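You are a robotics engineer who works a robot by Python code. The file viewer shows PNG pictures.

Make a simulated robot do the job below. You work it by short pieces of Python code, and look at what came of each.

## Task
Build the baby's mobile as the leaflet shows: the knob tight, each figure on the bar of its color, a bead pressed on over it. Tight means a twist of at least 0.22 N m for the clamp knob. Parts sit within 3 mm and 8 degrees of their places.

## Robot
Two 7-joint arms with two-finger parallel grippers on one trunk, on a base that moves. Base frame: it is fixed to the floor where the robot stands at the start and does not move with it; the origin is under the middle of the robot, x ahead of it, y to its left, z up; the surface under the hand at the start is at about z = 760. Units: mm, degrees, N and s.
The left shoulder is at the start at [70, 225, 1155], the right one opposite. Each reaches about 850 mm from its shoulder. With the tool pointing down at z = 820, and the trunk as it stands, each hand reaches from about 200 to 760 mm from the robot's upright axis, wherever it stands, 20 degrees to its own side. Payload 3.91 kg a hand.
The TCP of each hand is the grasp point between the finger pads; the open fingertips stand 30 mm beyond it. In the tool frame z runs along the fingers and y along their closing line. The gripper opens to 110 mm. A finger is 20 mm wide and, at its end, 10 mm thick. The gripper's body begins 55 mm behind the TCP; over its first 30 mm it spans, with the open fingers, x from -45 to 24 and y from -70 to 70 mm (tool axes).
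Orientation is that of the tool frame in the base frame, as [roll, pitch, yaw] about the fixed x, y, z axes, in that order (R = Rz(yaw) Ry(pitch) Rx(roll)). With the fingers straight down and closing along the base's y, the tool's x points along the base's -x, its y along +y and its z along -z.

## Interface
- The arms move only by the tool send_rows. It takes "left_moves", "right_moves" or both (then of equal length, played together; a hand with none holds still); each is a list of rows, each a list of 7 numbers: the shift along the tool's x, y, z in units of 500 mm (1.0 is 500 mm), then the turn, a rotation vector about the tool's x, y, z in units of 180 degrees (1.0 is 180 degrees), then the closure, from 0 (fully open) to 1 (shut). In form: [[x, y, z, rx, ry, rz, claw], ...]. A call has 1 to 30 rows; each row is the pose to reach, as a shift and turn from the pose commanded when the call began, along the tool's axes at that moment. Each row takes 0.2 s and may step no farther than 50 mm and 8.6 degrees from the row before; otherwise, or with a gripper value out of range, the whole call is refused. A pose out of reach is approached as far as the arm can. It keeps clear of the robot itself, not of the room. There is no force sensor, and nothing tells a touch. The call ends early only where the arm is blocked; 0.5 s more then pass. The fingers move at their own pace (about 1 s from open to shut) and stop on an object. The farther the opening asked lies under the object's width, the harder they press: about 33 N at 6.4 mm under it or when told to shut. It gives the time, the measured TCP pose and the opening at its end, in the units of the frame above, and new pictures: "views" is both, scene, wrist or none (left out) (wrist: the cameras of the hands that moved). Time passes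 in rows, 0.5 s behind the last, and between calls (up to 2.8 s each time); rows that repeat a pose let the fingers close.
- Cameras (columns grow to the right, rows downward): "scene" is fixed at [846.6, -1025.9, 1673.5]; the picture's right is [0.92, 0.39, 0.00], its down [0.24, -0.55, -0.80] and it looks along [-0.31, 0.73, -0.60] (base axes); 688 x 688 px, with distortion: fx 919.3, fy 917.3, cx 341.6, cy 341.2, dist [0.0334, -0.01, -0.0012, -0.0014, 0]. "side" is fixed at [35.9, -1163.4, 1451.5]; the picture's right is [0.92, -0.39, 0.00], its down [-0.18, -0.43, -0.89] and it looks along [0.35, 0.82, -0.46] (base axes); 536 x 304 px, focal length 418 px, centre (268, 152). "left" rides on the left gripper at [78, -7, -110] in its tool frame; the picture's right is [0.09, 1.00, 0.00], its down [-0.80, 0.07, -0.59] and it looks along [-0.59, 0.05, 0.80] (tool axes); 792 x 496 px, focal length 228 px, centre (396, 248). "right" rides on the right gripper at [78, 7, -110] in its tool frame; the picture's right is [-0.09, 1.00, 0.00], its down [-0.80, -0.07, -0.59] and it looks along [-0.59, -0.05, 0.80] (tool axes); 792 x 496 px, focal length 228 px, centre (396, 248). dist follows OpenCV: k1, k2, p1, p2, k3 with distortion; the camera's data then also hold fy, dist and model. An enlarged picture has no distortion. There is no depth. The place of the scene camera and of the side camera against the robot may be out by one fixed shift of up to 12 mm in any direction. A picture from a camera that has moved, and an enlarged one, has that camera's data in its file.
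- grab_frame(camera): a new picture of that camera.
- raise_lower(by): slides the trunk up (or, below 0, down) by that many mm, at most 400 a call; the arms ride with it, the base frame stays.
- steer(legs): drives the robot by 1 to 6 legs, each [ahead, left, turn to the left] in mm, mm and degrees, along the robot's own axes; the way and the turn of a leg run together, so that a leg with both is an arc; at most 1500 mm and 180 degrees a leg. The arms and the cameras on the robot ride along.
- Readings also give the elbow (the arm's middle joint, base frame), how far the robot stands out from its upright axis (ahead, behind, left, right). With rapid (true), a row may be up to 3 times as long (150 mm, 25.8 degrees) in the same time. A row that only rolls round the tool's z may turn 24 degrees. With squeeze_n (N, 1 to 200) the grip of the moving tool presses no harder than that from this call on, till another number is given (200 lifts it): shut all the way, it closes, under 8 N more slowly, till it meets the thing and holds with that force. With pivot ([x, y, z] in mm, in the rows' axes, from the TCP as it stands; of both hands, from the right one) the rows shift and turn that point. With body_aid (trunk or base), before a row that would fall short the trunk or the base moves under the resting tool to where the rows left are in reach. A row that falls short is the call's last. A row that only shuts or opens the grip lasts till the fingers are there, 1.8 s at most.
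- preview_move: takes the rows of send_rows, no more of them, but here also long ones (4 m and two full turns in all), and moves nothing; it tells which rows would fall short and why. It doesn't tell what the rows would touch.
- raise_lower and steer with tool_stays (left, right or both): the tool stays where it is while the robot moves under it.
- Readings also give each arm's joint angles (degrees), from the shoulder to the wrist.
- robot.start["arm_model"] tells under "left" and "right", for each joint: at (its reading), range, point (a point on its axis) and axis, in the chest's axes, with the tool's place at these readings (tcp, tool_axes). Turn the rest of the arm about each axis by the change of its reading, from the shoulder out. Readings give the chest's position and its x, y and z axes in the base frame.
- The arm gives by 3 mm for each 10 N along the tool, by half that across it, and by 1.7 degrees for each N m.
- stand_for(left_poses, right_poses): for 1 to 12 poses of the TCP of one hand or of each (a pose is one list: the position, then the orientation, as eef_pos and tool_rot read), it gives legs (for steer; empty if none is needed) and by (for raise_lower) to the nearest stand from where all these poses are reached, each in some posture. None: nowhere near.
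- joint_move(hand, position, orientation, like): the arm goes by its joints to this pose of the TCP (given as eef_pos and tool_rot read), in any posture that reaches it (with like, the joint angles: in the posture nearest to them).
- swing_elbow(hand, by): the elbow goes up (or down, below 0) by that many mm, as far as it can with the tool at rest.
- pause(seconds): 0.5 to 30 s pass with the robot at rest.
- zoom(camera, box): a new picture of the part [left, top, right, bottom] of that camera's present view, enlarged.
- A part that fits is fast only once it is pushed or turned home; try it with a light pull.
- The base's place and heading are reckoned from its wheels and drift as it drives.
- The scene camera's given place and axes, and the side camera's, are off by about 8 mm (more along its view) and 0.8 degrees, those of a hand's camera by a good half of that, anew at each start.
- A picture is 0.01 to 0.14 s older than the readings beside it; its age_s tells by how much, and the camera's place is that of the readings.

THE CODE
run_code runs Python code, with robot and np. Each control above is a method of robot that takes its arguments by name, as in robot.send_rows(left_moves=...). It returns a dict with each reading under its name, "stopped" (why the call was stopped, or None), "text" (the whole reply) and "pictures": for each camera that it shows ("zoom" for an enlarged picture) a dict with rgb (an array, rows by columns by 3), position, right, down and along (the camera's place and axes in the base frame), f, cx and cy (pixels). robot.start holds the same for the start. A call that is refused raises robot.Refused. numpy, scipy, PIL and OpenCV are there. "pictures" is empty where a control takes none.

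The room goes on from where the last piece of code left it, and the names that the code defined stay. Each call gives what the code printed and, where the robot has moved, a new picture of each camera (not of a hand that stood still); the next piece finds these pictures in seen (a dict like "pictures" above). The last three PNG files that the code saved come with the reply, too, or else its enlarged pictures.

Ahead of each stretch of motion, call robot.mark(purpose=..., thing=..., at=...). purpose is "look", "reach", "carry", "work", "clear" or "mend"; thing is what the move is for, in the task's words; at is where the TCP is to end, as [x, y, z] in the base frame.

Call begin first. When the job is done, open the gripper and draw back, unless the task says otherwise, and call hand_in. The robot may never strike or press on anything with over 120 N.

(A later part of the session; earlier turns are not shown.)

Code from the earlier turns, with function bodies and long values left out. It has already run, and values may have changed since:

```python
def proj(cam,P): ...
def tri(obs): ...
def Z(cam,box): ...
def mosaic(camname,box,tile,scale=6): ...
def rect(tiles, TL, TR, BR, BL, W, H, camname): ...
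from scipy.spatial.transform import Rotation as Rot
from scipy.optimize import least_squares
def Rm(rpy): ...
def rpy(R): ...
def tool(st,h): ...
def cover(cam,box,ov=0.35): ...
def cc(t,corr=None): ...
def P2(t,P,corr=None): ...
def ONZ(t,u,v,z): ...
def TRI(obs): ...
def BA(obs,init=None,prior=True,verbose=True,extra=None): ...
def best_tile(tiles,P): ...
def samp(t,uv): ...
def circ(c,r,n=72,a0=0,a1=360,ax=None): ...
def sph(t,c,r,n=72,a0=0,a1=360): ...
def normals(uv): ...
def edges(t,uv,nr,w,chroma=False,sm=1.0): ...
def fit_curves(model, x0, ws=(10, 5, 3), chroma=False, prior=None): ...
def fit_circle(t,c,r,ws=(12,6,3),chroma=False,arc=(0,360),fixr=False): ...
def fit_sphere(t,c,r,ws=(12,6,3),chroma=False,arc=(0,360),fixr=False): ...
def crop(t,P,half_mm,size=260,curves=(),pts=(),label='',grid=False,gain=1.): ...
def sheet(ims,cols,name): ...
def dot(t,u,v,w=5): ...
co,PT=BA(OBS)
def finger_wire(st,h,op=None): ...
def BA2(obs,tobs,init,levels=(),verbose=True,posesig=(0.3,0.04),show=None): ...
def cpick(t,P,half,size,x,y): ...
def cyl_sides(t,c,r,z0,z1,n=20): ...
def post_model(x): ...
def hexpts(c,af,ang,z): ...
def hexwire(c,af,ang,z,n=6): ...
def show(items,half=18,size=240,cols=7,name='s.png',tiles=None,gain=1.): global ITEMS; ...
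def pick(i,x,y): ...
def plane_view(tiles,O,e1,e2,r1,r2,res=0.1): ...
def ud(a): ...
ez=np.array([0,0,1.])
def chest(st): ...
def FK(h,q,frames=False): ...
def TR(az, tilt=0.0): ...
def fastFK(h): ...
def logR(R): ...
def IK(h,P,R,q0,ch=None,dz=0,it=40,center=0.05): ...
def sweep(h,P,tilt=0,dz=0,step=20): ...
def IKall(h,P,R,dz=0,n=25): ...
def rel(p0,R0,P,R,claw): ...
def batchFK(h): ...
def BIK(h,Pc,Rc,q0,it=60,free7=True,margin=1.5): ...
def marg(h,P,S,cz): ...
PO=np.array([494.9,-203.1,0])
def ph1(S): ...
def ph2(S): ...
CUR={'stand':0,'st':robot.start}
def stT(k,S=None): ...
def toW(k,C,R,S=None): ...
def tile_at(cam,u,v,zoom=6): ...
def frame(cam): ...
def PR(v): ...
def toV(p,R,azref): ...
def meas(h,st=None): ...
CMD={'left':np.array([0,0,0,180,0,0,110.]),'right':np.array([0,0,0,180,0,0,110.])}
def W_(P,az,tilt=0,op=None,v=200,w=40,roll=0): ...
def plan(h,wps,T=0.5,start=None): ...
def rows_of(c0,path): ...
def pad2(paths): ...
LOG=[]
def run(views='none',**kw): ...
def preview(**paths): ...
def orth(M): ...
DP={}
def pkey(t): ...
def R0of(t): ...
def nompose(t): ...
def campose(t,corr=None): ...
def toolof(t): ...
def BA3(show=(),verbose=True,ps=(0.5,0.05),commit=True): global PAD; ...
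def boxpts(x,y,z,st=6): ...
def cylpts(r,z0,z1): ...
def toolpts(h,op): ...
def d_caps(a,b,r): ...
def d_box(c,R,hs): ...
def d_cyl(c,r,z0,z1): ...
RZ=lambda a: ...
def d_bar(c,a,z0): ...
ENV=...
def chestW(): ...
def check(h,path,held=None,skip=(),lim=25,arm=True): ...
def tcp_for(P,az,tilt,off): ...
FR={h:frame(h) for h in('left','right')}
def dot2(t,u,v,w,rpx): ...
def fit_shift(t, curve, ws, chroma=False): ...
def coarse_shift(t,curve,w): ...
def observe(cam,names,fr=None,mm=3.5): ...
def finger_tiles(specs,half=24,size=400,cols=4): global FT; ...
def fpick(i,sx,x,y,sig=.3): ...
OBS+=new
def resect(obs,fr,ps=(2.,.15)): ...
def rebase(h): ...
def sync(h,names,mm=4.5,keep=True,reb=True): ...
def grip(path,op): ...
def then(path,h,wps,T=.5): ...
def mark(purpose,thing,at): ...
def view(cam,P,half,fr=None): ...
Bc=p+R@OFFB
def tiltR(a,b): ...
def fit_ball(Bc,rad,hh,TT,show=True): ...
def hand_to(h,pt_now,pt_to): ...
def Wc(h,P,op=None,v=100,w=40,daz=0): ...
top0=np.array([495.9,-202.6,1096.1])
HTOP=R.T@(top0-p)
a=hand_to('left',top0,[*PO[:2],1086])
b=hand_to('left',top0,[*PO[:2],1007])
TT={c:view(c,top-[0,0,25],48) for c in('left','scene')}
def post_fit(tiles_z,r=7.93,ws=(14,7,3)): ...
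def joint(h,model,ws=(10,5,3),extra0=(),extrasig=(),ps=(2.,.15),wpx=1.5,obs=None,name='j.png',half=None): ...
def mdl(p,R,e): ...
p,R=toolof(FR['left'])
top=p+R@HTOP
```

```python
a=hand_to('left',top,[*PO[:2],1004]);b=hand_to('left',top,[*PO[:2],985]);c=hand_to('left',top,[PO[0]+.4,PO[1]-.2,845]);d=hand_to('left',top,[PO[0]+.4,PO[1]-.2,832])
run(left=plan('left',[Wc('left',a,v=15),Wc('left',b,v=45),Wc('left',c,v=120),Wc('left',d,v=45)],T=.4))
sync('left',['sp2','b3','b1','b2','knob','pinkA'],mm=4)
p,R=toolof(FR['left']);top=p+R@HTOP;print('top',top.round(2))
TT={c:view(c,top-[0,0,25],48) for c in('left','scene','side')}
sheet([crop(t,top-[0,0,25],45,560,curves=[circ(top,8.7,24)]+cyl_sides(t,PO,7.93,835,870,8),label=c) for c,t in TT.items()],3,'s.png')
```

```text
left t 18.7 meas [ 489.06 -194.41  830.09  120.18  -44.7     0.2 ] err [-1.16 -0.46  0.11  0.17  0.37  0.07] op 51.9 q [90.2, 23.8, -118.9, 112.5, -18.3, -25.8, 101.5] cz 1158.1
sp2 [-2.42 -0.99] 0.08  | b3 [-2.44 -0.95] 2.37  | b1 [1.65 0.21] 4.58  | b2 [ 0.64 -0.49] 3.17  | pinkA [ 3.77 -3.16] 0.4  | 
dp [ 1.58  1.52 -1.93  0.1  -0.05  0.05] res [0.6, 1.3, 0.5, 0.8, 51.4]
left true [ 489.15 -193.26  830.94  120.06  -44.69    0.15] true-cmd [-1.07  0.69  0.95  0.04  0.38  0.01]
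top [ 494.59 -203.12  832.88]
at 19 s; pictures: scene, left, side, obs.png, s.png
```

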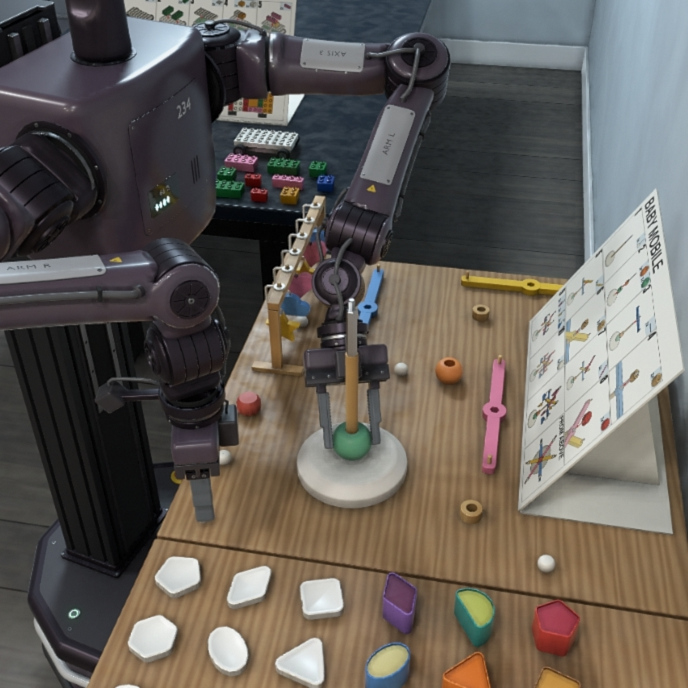

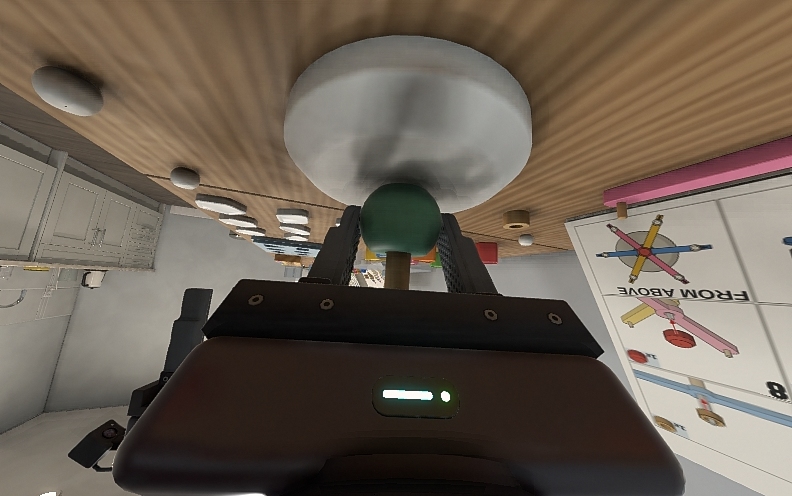

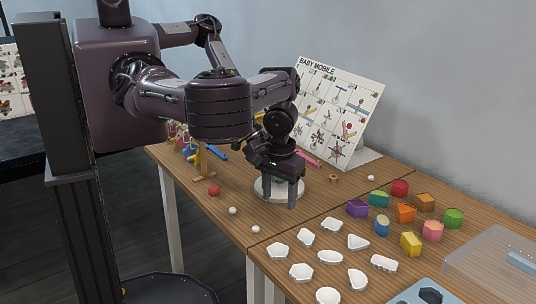

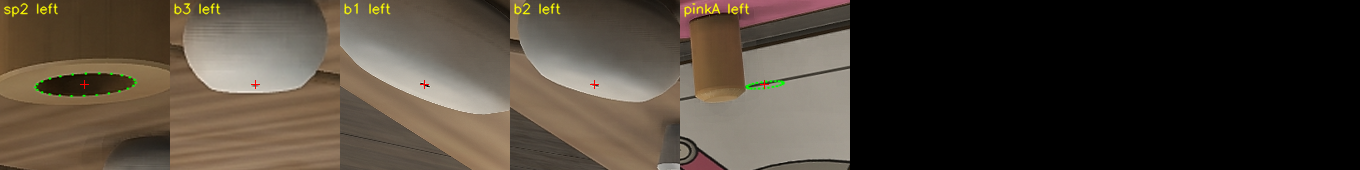

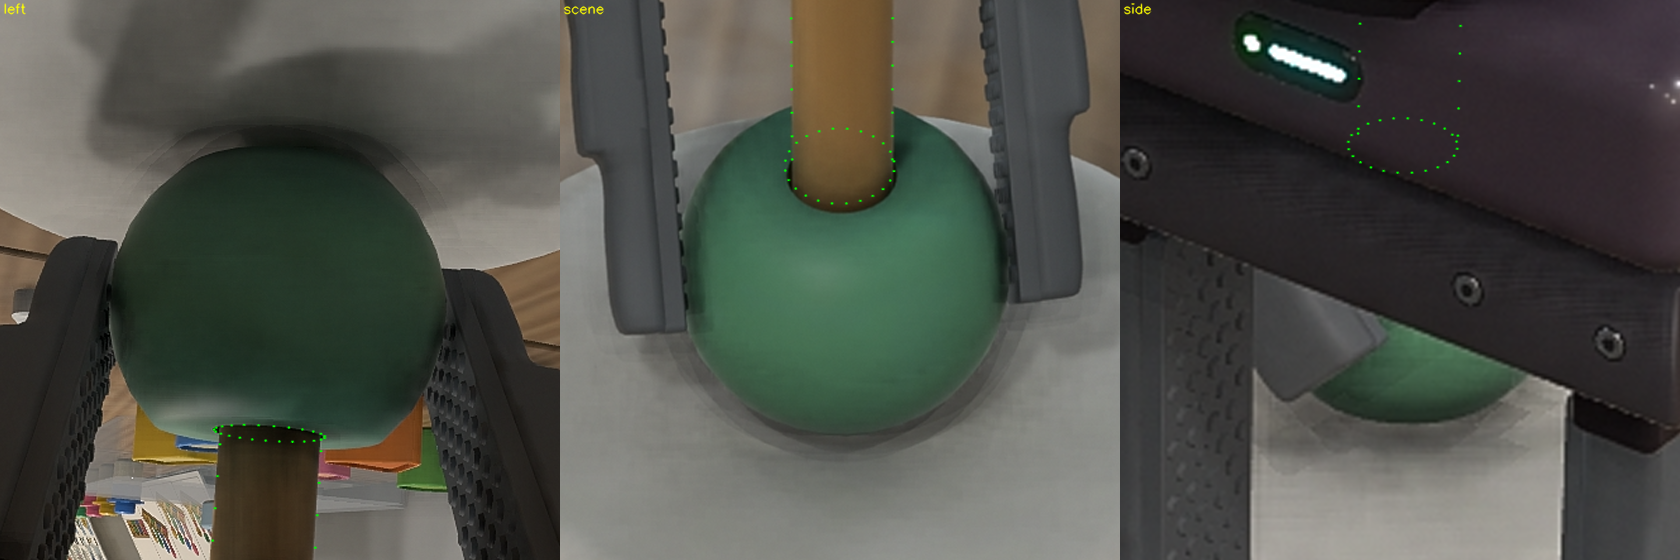

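```python
OBS[:]=[o for o in OBS if not(o[0]=='pinkA' and pkey(o[1])==pkey(FR['left']))]
def sync(h,names,mm=4.5,keep=True,reb=True):
    observe.ims=[];FR[h]=frame(h);new=observe(h,names,FR[h],mm)
    if observe.ims: sheet(observe.ims,8,'obs.png')
    while new:
        resect(new,FR[h])
        e=[np.linalg.norm(P2(o[1],PT[o[0]])[0]-[o[2],o[3]])/o[1]['f']*((PT[o[0]]-campose(o[1])[0])@campose(o[1])[1][:,2]) for o in new]
        if max(e)<.8: break
        print('drop',new[int(np.argmax(e))][0]);new.pop(int(np.argmax(e)))
    if keep: OBS.extend(new)
    if reb: rebase(h)
    return new
resect([o for o in OBS if o[1]['cam']=='left' and pkey(o[1])==pkey(FR['left'])],FR['left']);rebase('left')
ENV['green']=d_caps([*PO[:2],811],[*PO[:2],811],26.5)
OFFO=[3,0,22];Oc=PT['orange']-[0,0,15.5];op_=tcp_for(Oc,115,-45,OFFO);zt=TR(115,-45)[:,2];c=CMD['left'];z0=PR(c)[:,2]
p0=np.array([[*c[:6],68]])
p=then(p0,'left',[Wc('left',c[:3]-z0*55,v=120),W_(op_-zt*50+[-20,-50,25],116,-45,62,v=200),W_(op_-zt*45,115,-45,62,v=120)])
check('left',p);preview(left=p)
```

```text
dp [ 1.5   1.2  -2.03  0.03 -0.03  0.01] res [0.6, 0.5, 0.2, 0.3]
left true [ 489.05 -193.19  830.8   120.13  -44.76    0.19] true-cmd [-0.1   0.07 -0.14  0.06 -0.07  0.04]
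left 13 rows; near: [(('finger', 'green'), (-24.1, 0.0)), (('finger', 'post'), (-6.5, 0.0)), (('body', 'post'), (10.9, 1.0)), (('finger', 'base'), (11.3, 1.0)), (('finger', 'orange'), (18.7, 10.7))] ikerr 0.0 q [ 72.  70. -97. 110. -30.   8.  61.]
preview 13 rows: every row is in reach
at 19 s; pictures: scene, side
```

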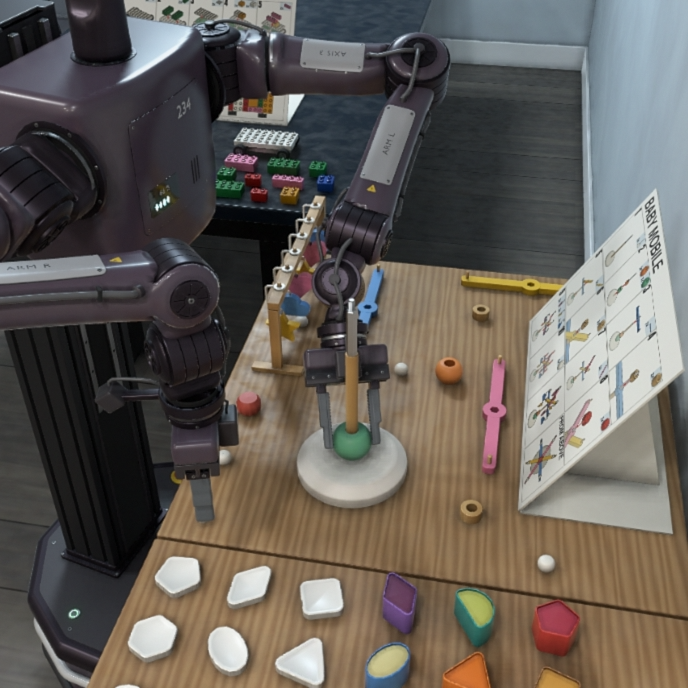

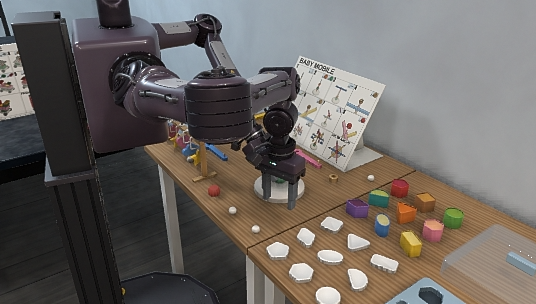

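```python
_check=check
def check(h,path,held=None,skip=(),lim=25,arm=True,w=None):
    w=CUR['st'][h+'_opening'] if w is None else w;p=path.copy();p[p[:,6]<1,6]=w;s=CMD[h][6]
    if s<1: CMD[h][6]=w
    try: _check(h,p,held,skip,lim,arm)
    finally: CMD[h][6]=s
def release(h,op,wps,T=.4): return then(np.array([[*CMD[h][:6],op]]),h,wps,T)
mark('clear','green ball',c[:3]-z0*50)
run(left=release('left',68,[Wc('left',c[:3]-z0*50,v=140)]))
mark('reach','orange ball',op_)
p=plan('left',[W_(op_-zt*50+[-15,-40,20],116,-45,62,v=220),W_(op_-zt*45,115,-45,62,v=130)]);check('left',p,arm=False)
run(left=p)
sync('left',['orange','b4','sp2','b3','b1','b2','knob','pinkB'],mm=3.5)
```

```text
left t 20.5 meas [ 470.88 -162.21  866.39  120.18  -44.7     0.3 ] err [-0.65  0.45  0.09  0.06  0.06  0.11] op 67.8 q [95.4, 31.1, -118.5, 122.0, -21.6, -25.9, 103.7] cz 1159.7
left 9 rows; near: [(('finger', 'orange'), (17.8, 6.7))] ikerr 0 q [  95.   31. -118.  122.  -22.  -26.  104.]
left t 23.5 meas [538.65  69.67 822.79 115.48 -45.2    0.21] err [ 0.27  0.26 -2.55  0.48 -0.2   0.21] op 62.8 q [92.8, 67.5, -123.0, 111.2, -19.8, 9.6, 66.3] cz 1158.6
orange [-0.09 -0.29] 0.16  | b4 [ 0.69 -0.  ] 6.07  | sp2 [0.15 0.  ] 0.07  | b3 [-2.52  1.73] 7.44  | b1 [0.96 1.05] 0.61  | b2 [-3.21  0.26] 1.07  | knob [ 2.78 -0.45] 2.17  | pinkB [-0.79 -0.05] 0.51 X | 
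dp [-0.63  1.85 -3.35  0.33  0.28 -0.06] res [1.2, 4.9, 9.0, 2.4, 7.9, 18.4, 3.2]
drop b2
dp [-0.26  1.9  -2.9   0.36  0.18 -0.06] res [1.6, 3.1, 7.9, 3.6, 7.5, 2.0]
drop sp2
dp [-0.14  2.2  -3.4   0.42  0.23 -0.05] res [4.1, 2.3, 0.4, 6.1, 2.3]
drop b1
dp [ 0.13  2.01 -3.27  0.39  0.18 -0.1 ] res [4.8, 1.2, 1.3, 0.3]
left true [539.98  70.99 824.63 115.62 -44.79   0.25] true-cmd [ 1.6   1.58 -0.72  0.62  0.21  0.25]
at 24 s; pictures: scene, left, side, obs.png
```

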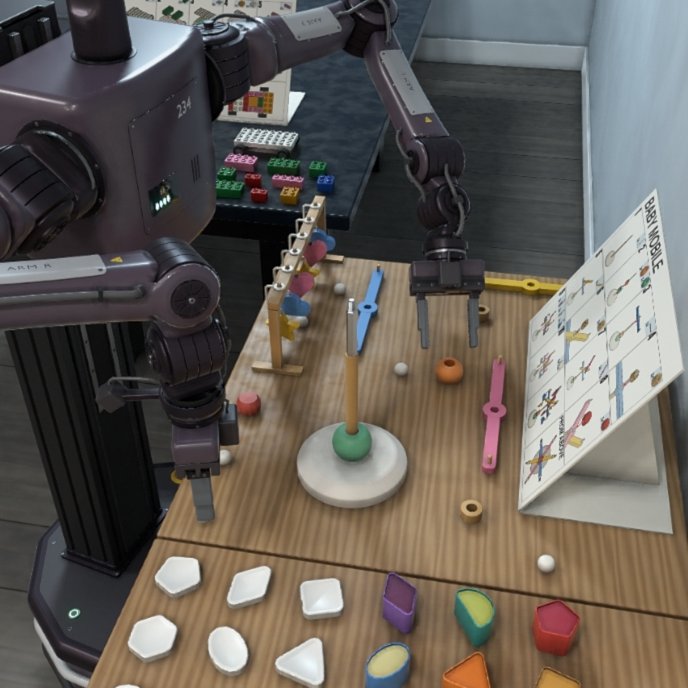

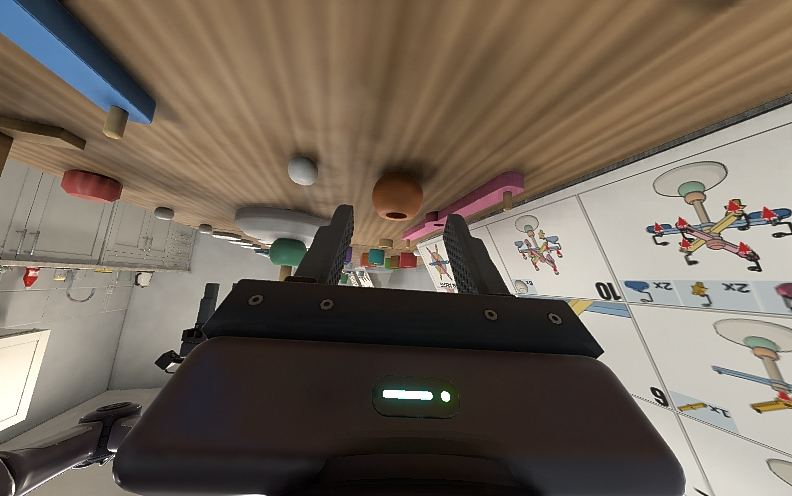

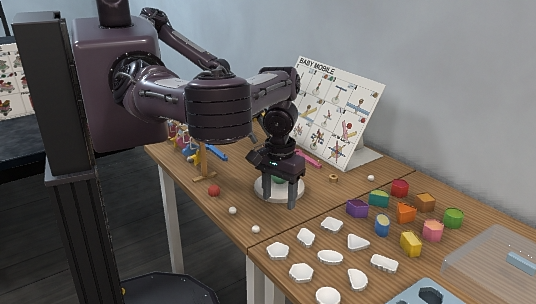

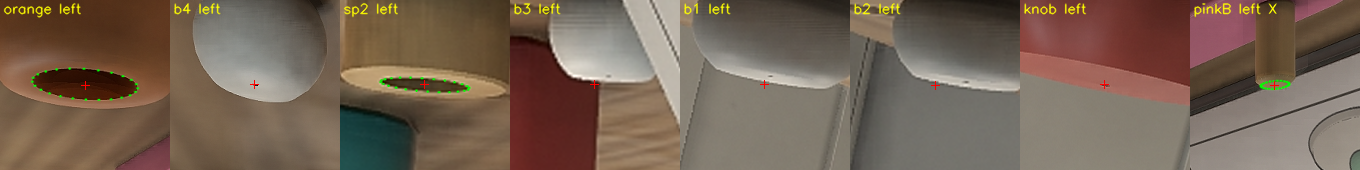

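```python
def forget(h):
    k=pkey(FR[h]);OBS[:]=[o for o in OBS if not(o[1]['cam']==h and pkey(o[1])==k)];DP.pop(k,None)
forget('left');sync('left',['orange','b4','sp2','knob','pinkB'],mm=3.5)
mark('reach','orange ball',op_)
ok=run(left=grip(plan('left',[W_(op_,115,-45,58,v=80)]),0))
B1=tcp_for([*PO[:2],1070],120,-45,OFFO)
if ok and 37<CUR['st']['left_opening']<45:
    mark('carry','orange ball',B1)
    p=plan('left',[W_(op_+[0,0,50],115,-45,v=130),W_(B1+[10,75,-15],119,-45,v=230),W_(B1+[0,0,8],120,-45,v=150),W_(B1,120,-45,v=50)])
    check('left',p,held=circ(OFFO,21,72,ax=(np.array([1.,0,0]),ez)),skip=['orange','table'],arm=False)
    run(left=p)
    sync('left',['b3','sp2'],mm=3,reb=False)
    TT={c:view(c,[*PO[:2],1062],42) for c in('left','scene')};tst=view('left',PT['stud'],12)
    p,R=toolof(FR['left']);Bc=p+R@OFFO
    sheet([crop(t,Bc-[0,0,12],42,560,curves=[circ(Bc+[0,0,15.5],8.7,24),sph(t,Bc,21,40),circ(PT['stud'],2.9,12)],label=c) for c,t in TT.items()],2,'s.png')
```

```text
orange [-0.09 -0.29] 0.16  | b4 [0.7 0. ] 6.01  | sp2 [0.15 0.  ] 0.07  | knob [ 2.78 -0.45] 2.11  | pinkB [-0.79 -0.05] 0.46 X | 
dp [ 0.29  0.79 -1.78  0.1  -0.04 -0.09] res [0.6, 0.6, 0.3, 0.2]
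left true [540.29  69.55 823.9  115.42 -45.09   0.26] true-cmd [ 0.31 -1.45 -0.73 -0.2  -0.31  0.01]
left t 26.2 meas [550.74  38.97 795.59 114.78 -45.1   -0.19] err [-1.09 -1.61  2.06 -0.22 -0.1  -0.19] op 40.3 q [87.2, 59.8, -121.9, 106.6, -15.2, 6.6, 67.4] cz 1158.6
left 15 rows; near: [(('held', 'post'), (7.0, 15.0)), (('finger', 'post'), (20.3, 12.3))] ikerr 0 q [  87.   60. -122.  107.  -15.    7.   67.]
left t 30.2 meas [ 483.69 -193.32 1086.59  119.68  -44.9     0.  ] err [-4.85 -1.35 -1.09 -0.32  0.1   0.  ] op 40.3 q [119.2, 29.4, -94.9, 121.2, -47.9, -1.0, 130.3] cz 1159.8
b3 [-2.11  1.89] 9.77  | sp2 [-2.06  1.72] 0.09  | 
dp [ 1.78 -1.01  0.23  0.09  0.03 -0.01] res [0.3, 0.2]
at 30 s; pictures: scene, left, side, obs.png, s.png
```

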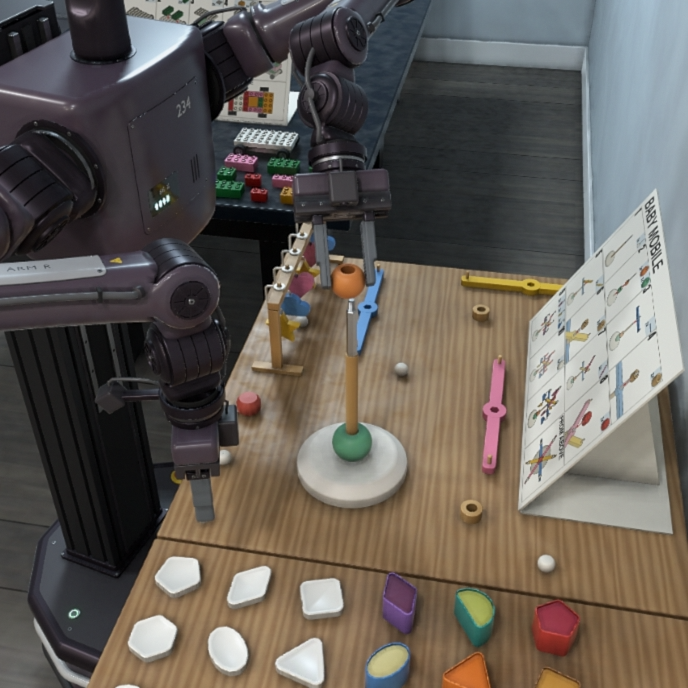

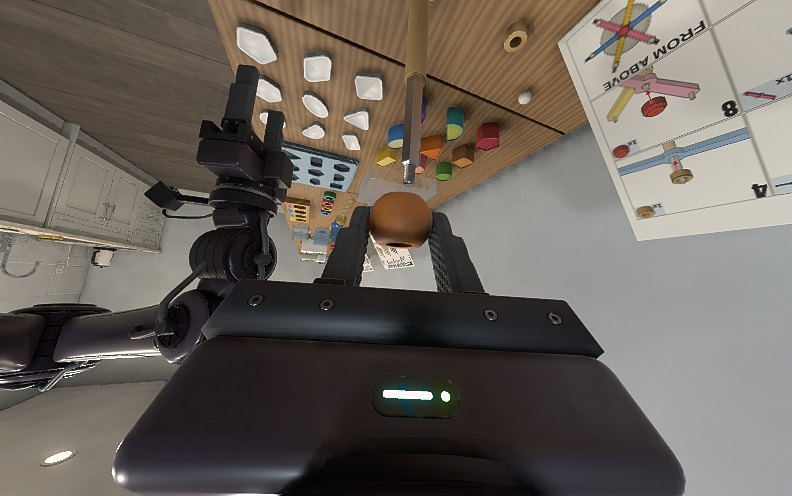

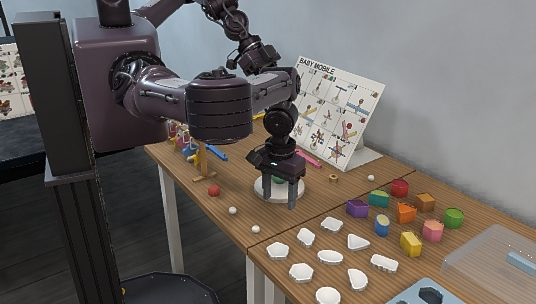

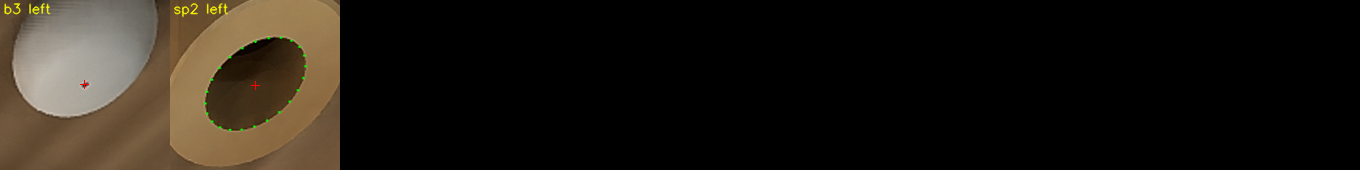

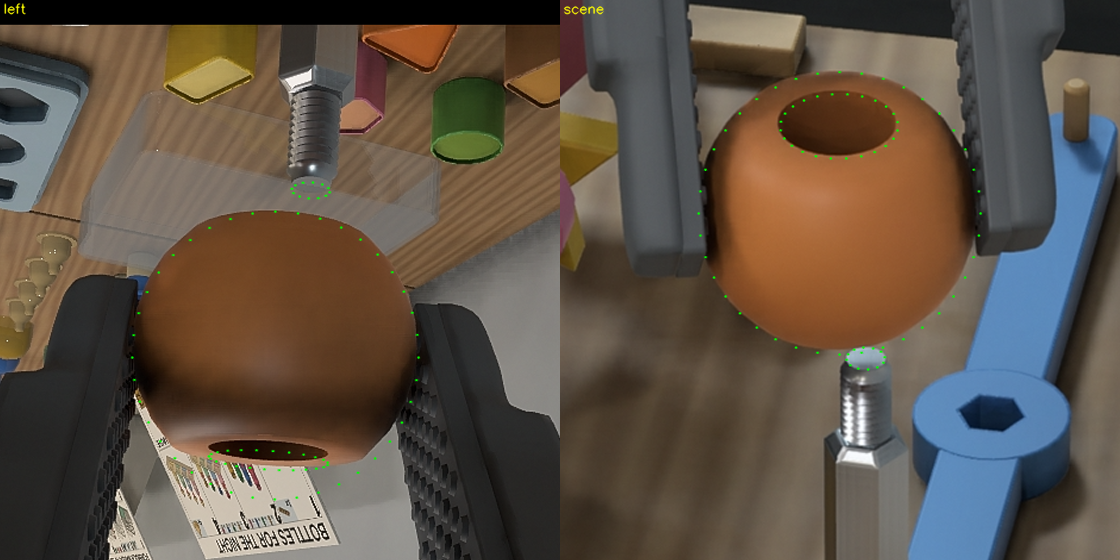

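```python
sh,e=fit_shift(tst,circ(PT['stud'],2.9),(8,4,2));print(sh,e);OBS.append(('stud',tst,*P2(tst,PT['stud']+sh)[0],.7))
resect([o for o in OBS if o[1]['cam']=='left' and pkey(o[1])==pkey(FR['left'])],FR['left']);rebase('left')
p,R=toolof(FR['left']);top,ax,x=fit_ball(p+R@OFFO,20.7,15.5,TT);HTOP=R.T@(top-p);print(HTOP)
```

```text
[-0.05590079  0.12759646 -0.88405798] 0.12879873563404332
dp [ 1.75  0.21 -0.04  0.17  0.02 -0.07] res [0.3, 0.2, 0.1]
left true [ 485.16 -193.64 1086.86  119.65  -44.81   -0.09] true-cmd [-3.37 -1.68 -0.82 -0.35  0.19 -0.09]
top [ 491.11 -204.41 1083.41] [0.0, 0.0]
centre [ 491.08 -204.66 1068.08   20.85] 0.24
rim [ 491.1  -204.39 1083.41    0.14    0.53] 0.07 axis [ 0.009 -0.002  1.   ]
[-6.2823236  -0.17251507 11.09861769]
at 30 s; pictures: s.png
```

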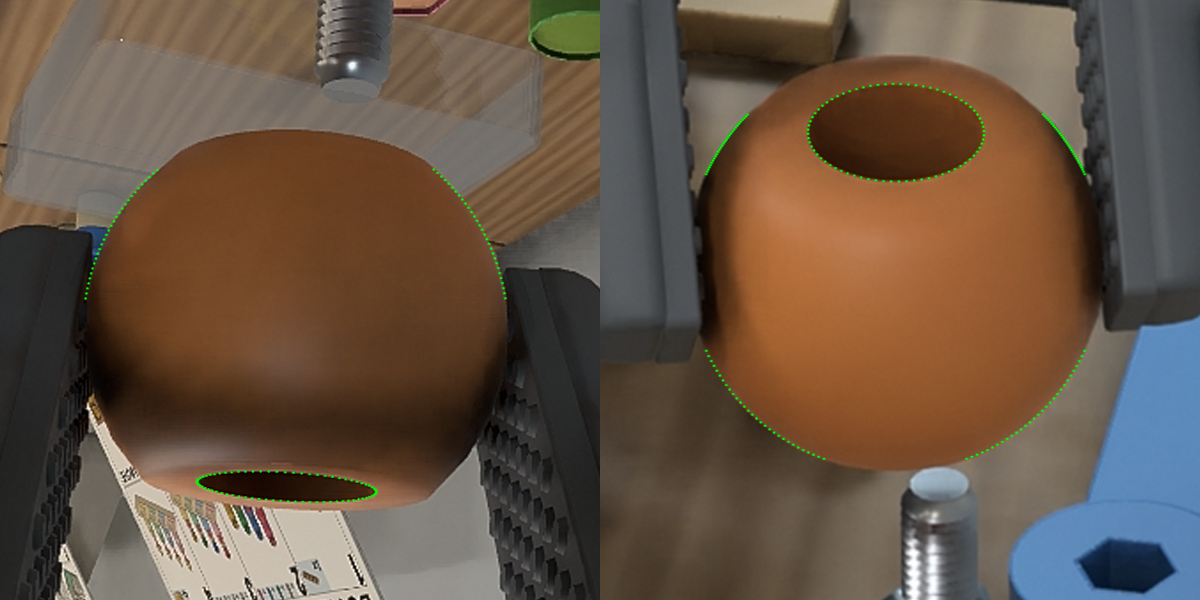

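```python
a=hand_to('left',top,[*PO[:2],1078]);b=hand_to('left',top,[PO[0]+.8,PO[1]-.5,997])
mark('carry','orange ball',hand_to('left',top,[*PO[:2],863]))
run(left=plan('left',[Wc('left',a,v=25),Wc('left',b,v=80)],T=.4))
sync('left',['sp2','b3','b2'],mm=4,reb=False)
p,R=toolof(FR['left']);top=p+R@HTOP
TT={c:view(c,top-[0,0,22],44) for c in('left','scene')}
joint('left',mdl,ws=(16,8,3))
p,R=toolof(FR['left']);top=p+R@HTOP;print('top',top.round(2));rebase('left')
```

```text
left t 32.3 meas [ 490.58 -191.82 1000.19  119.58  -44.9    -0.1 ] err [ 0.47  1.53 -0.25 -0.06 -0.08 -0.  ] op 40.3 q [109.1, 28.6, -102.7, 121.6, -40.5, -12.6, 122.0] cz 1160.3
sp2 [-0.02  0.92] 0.08  | b3 [-0.15  1.14] 8.42  | b2 [1.73 1.15] 11.6  | 
dp [-0.53  0.74 -0.75  0.16  0.   -0.03] res [0.8, 0.8, 0.1]
dp [-0.51 -0.75 -1.17 -0.05  0.02 -0.07] extra [] sd [0.11 0.11 0.09 0.03 0.03 0.03] edge med [0.1, 1.1, 0.1, 0.4] lm [('sp2', 2.1), ('b3', 0.5), ('b2', 1.8)]
top [ 496.76 -202.15  996.46]
left true [ 490.83 -191.38  999.84  119.57  -45.12   -0.08] true-cmd [ 0.72  1.97 -0.61 -0.08 -0.31  0.01]
at 32 s; pictures: scene, left, side, obs.png, j.png
```

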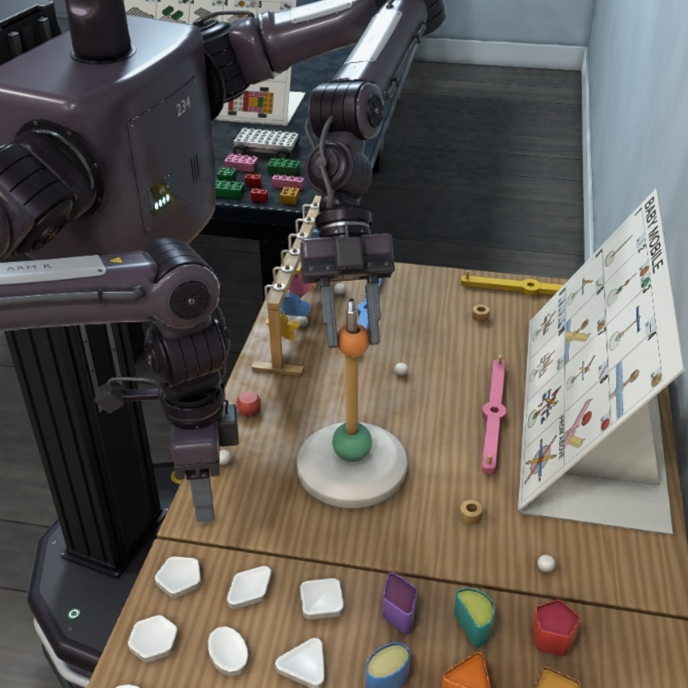

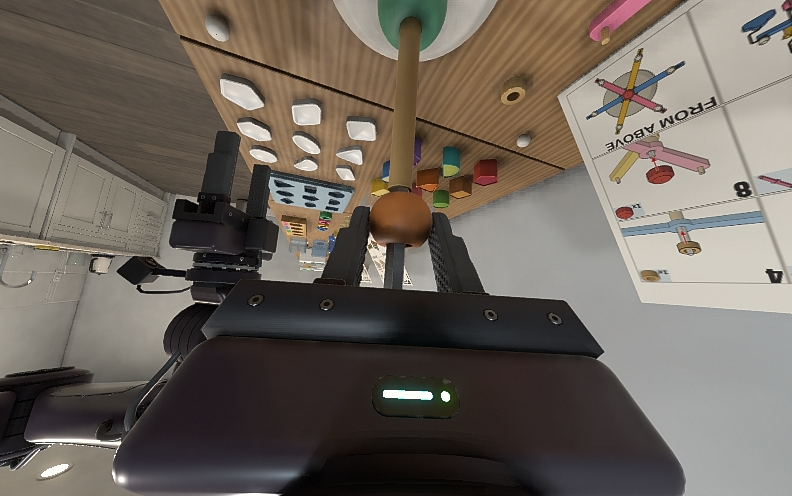

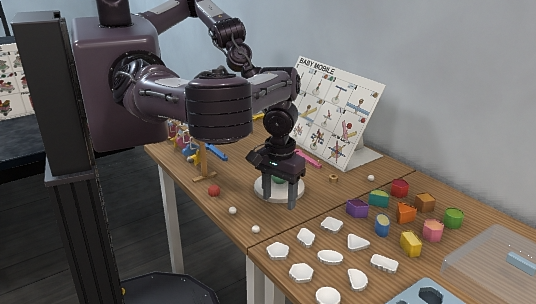

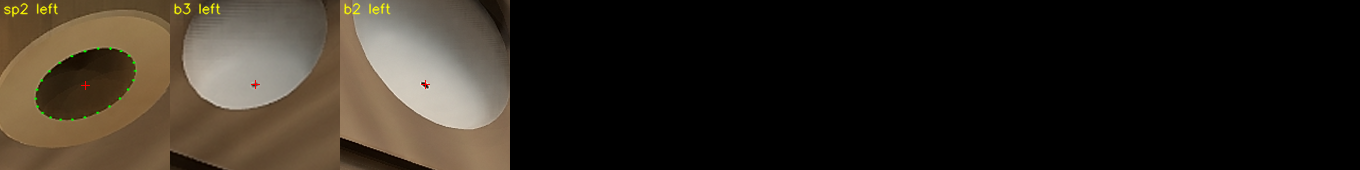

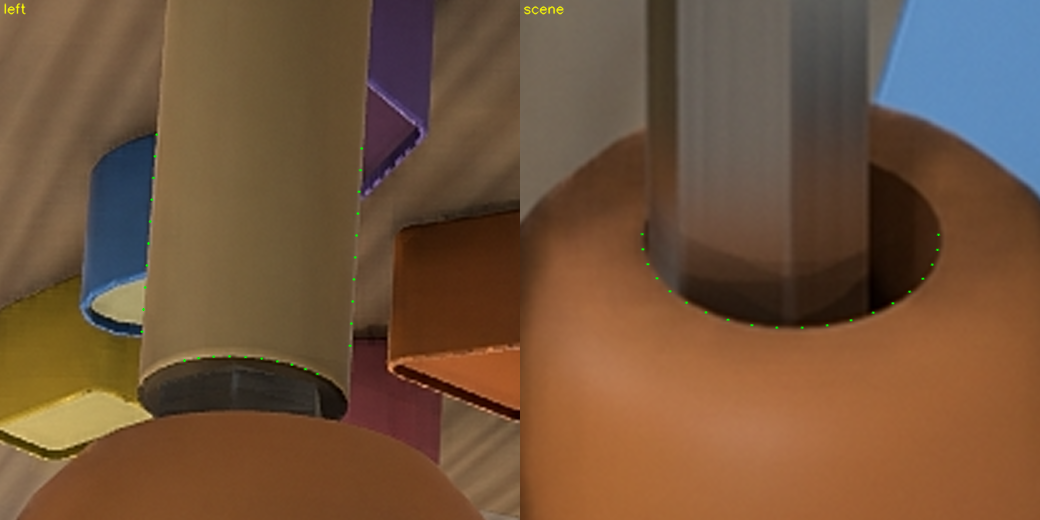

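```python
OFS={'left':np.array([-2.3,3.1,-2.1,-.1,-.1,0,0]),'right':np.array([-1.88,1.03,1.04,0,.35,.2,0])}
_rows_of=rows_of
def run(views='none',**kw):
    paths={h:kw.pop(h) for h in('left','right') if h in kw};paths,n=pad2(paths)
    k=-(-n//30);cuts=[round(i*n/k) for i in range(k+1)]
    for a,b in zip(cuts,cuts[1:]):
        r=robot.send_rows(views=views,**{h+'_moves':rows_of(CMD[h]-OFS[h],p[a:b]-OFS[h]) for h,p in paths.items()},**kw);CUR['st']=r
        for h,p in paths.items(): CMD[h]=p[b-1].copy()
        LOG.append((r,{h:(CMD[h].copy(),OFS[h].copy()) for h in CMD},CUR['stand']))
        bad=r['stopped'] or 'short' in r['text']
        if bad: print('!!',r['text']);break
    for h in paths: print(h,'t',r['clock'],'meas',meas(h).round(2),'err',(meas(h)-CMD[h][:6]).round(2),'op',r[h+'_opening'],'q',r[h+'_joint angles'],'cz',r['chest position'][2])
    return not bad
HIST=[]
def rebase(h):
    v=toV(*toolof(FR[h]),CMD[h][3]);d=v-CMD[h][:6];OFS[h][:6]+=d;CMD[h][:6]=v;print(h,'true',v.round(2),'true-cmd',d.round(2),'total',OFS[h][:6].round(2));HIST.append((h,CUR['st']['clock'],v.copy(),OFS[h].copy()))
a=hand_to('left',top,[*PO[:2],993]);b=hand_to('left',top,[*PO[:2],975]);c=hand_to('left',top,[PO[0]+.5,PO[1]-.4,876]);d=hand_to('left',top,[PO[0]+.5,PO[1]-.4,863])
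run(left=plan('left',[Wc('left',a,v=12),Wc('left',b,v=45),Wc('left',c,v=120),Wc('left',d,v=45)],T=.4))
sync('left',['sp2','b3','b1','b2'],mm=3)
p,R=toolof(FR['left']);top=p+R@HTOP;print('top',top.round(2))
TT={c:view(c,top-[0,0,25],48) for c in('left','scene')}
sheet([crop(t,top-[0,0,25],45,560,curves=[circ(top,8.7,24)]+cyl_sides(t,PO,7.93,865,890,8),label=c) for c,t in TT.items()],2,'s.png')
```

```text
left t 35.0 meas [ 487.37 -193.21  866.19  119.48  -44.8    -0.2 ] err [-2.45  0.01 -0.19 -0.08  0.33 -0.11] op 40.3 q [94.6, 24.9, -115.9, 115.8, -23.6, -24.6, 106.2] cz 1158.7
sp2 [-0.82  0.41] 0.11  | b3 [-0.87  0.84] 4.4  | b1 [-1.2  -0.06] 5.8  | b2 [-1.17  0.3 ] 5.43  | 
dp [0.8  0.15 0.45 0.15 0.03 0.  ] res [0.6, 0.6, 0.0, 0.1]
left true [ 489.32 -193.32  866.83  119.55  -44.74   -0.22] true-cmd [-0.5  -0.09  0.46 -0.02  0.38 -0.14] total [-2.8   3.01 -1.64 -0.12  0.28 -0.14]
top [ 495.26 -204.06  863.37]
at 35 s; pictures: scene, left, side, obs.png, s.png
```

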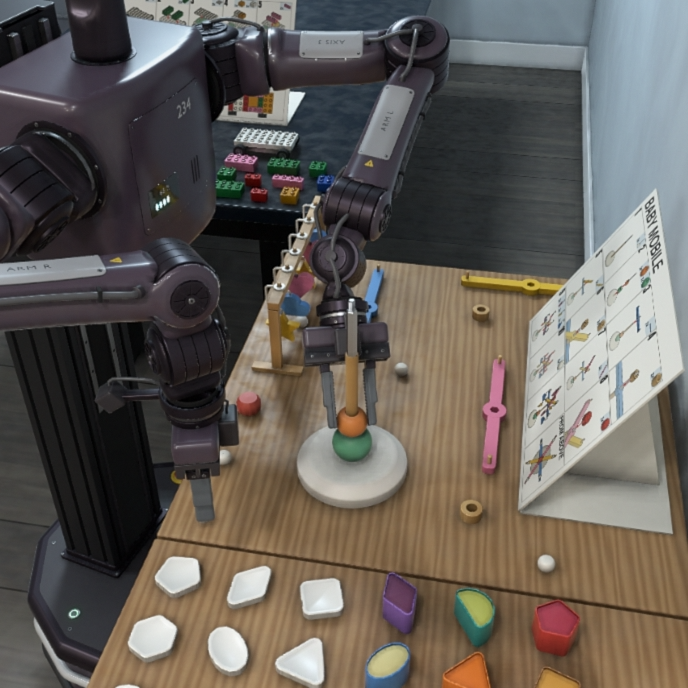

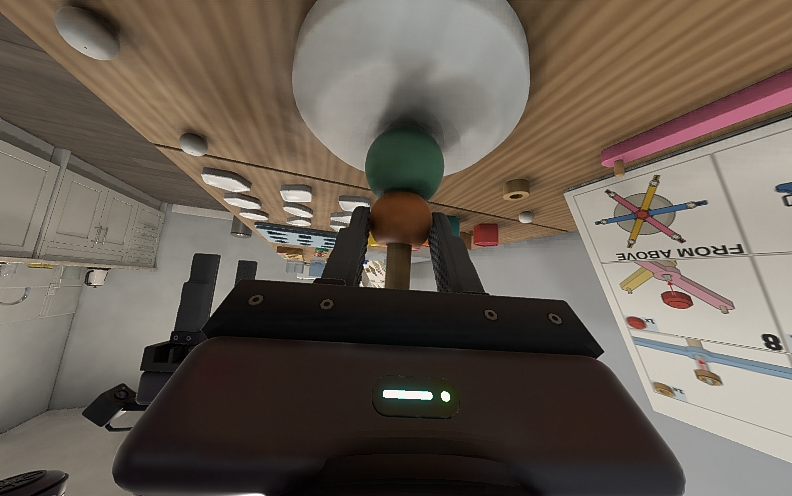

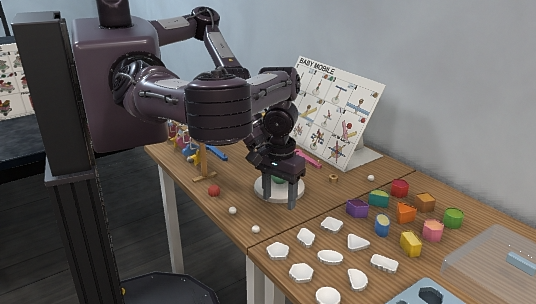

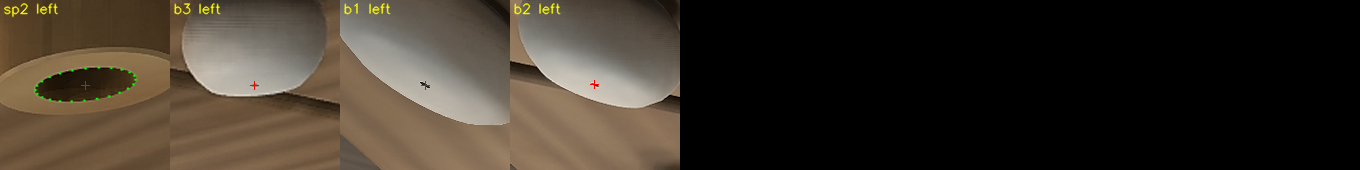

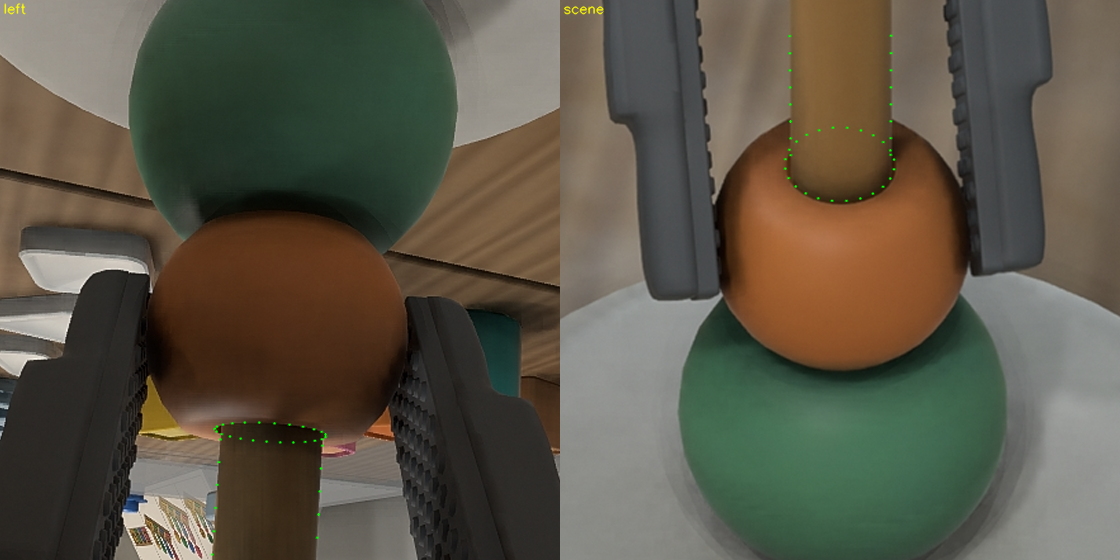

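```python
ENV['orange']=d_caps([*PO[:2],846],[*PO[:2],846],21)
def bar_pose(b):
    d=PT[b+'B']-PT[b+'A'];return (PT[b+'B']+PT[b+'A'])/2*[1,1,0]+[0,0,772.3],np.degrees(np.arctan2(d[1],d[0]))
hub,ang=bar_pose('blue');print(hub,PT['bluehub'],ang)
HX=30
gp=np.array([*(hub-HX*ud(ang))[:2],793.]);c=CMD['left'];z0=PR(c)[:,2]
p0=release('left',56,[Wc('left',c[:3]-z0*45,v=140)])
p1=plan('left',[W_([425,-10,900],108,-12,40,v=220),W_(gp+[0,0,60],ang,0,36,v=200),W_(gp+[0,0,28],ang,0,36,v=100)],start=p0[-1])
Bp=PO+[0,0,1084]-HX*ud(100)
p2=plan('left',[W_(gp,ang,0,34),W_(gp+[10,0,80],ang,0,17),W_([440,-20,1060],101,0,17),W_(Bp+[0,0,8],100,0),W_(Bp-[0,0,92],100,0)],start=p1[-1])
pp=np.vstack([p0,p1,p2]);check('left',pp,skip=['blue']);preview(left=pp)
```

```text
[377.99214832 141.21141869 772.3       ] [377.89705126 141.08383427 772.14656277] 102.21691708888713
left 37 rows; near: [(('finger', 'orange'), (-0.9, 0.0)), (('finger', 'post'), (4.4, 33.3)), (('body', 'post'), (5.0, 37.0)), (('finger', 'green'), (7.5, 0.0)), (('body', 'figs'), (12.3, 17.3)), (('finger', 'table'), (24.6, 18.0))] ikerr 0.0 q [ 125.  -15. -114.   76.  -65.   41.  103.]
preview 37 rows: every row is in reach
at 35 s; pictures: scene, side
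```

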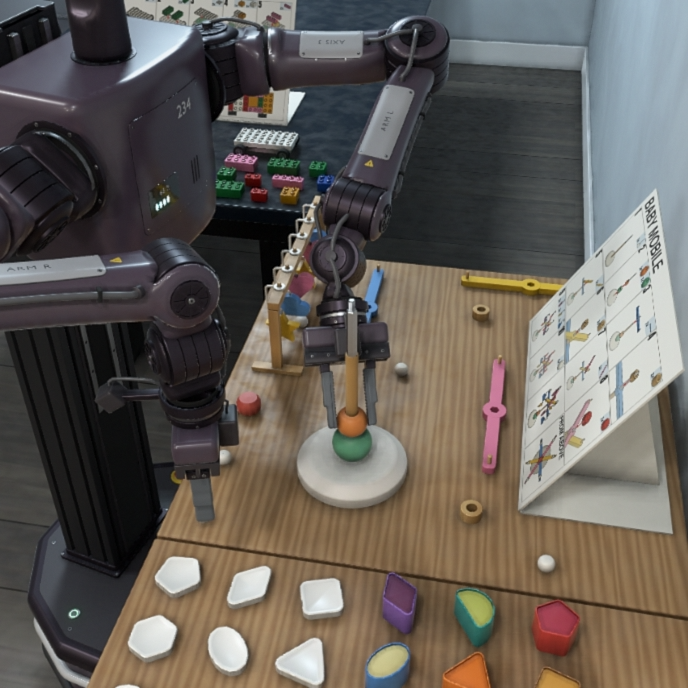

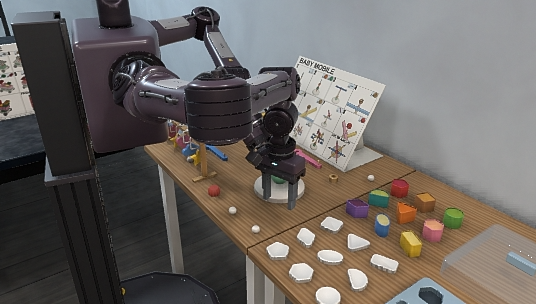

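```python
HX=31;gp=np.array([*(hub-HX*ud(ang))[:2],793.])
mark('clear','orange ball',p0[-1]);run(left=p0)
mark('reach','blue bar',gp)
run(left=plan('left',[W_([425,-10,900],108,-12,40,v=220),W_(gp+[0,0,60],ang,0,36,v=200),W_(gp+[0,0,28],ang,0,36,v=100)]))
sync('left',['b4','b5','b6','sp1','blueB','blueA','yelA','yelB','rp6','rp5'],mm=3.5)
```

```text
left t 36.9 meas [ 473.88 -167.51  899.29  119.48  -44.7    -0.2 ] err [ 0.34 -1.66  0.5  -0.06  0.05  0.03] op 56.5 q [99.7, 31.2, -114.5, 123.8, -27.6, -23.6, 109.5] cz 1155.8
left t 39.9 meas [383.86 110.42 821.81 102.38  -0.2    0.3 ] err [-0.69 -0.49  0.81  0.16 -0.2   0.3 ] op 37.0 q [104.5, 56.4, -124.4, 132.6, -67.7, -8.6, 84.4] cz 1160.8
b4 [ 2.95 -2.11] 0.24 X | b5 [-0.65  0.05] 13.87  | b6 [-0.49 -0.14] 12.53  | sp1 [ 0.01 -0.38] 0.67 X | blueA [-3.55 -2.81] 0.48 X | 
dp [ 0.75  0.18 -0.31 -0.01 -0.02  0.03] res [0.1, 0.1]
left true [384.57 110.77 822.36 102.36  -0.31   0.17] true-cmd [ 0.02 -0.15  1.36  0.14 -0.31  0.17] total [-2.78  2.86 -0.28  0.02 -0.02  0.03]
at 40 s; pictures: scene, left, side, obs.png
```

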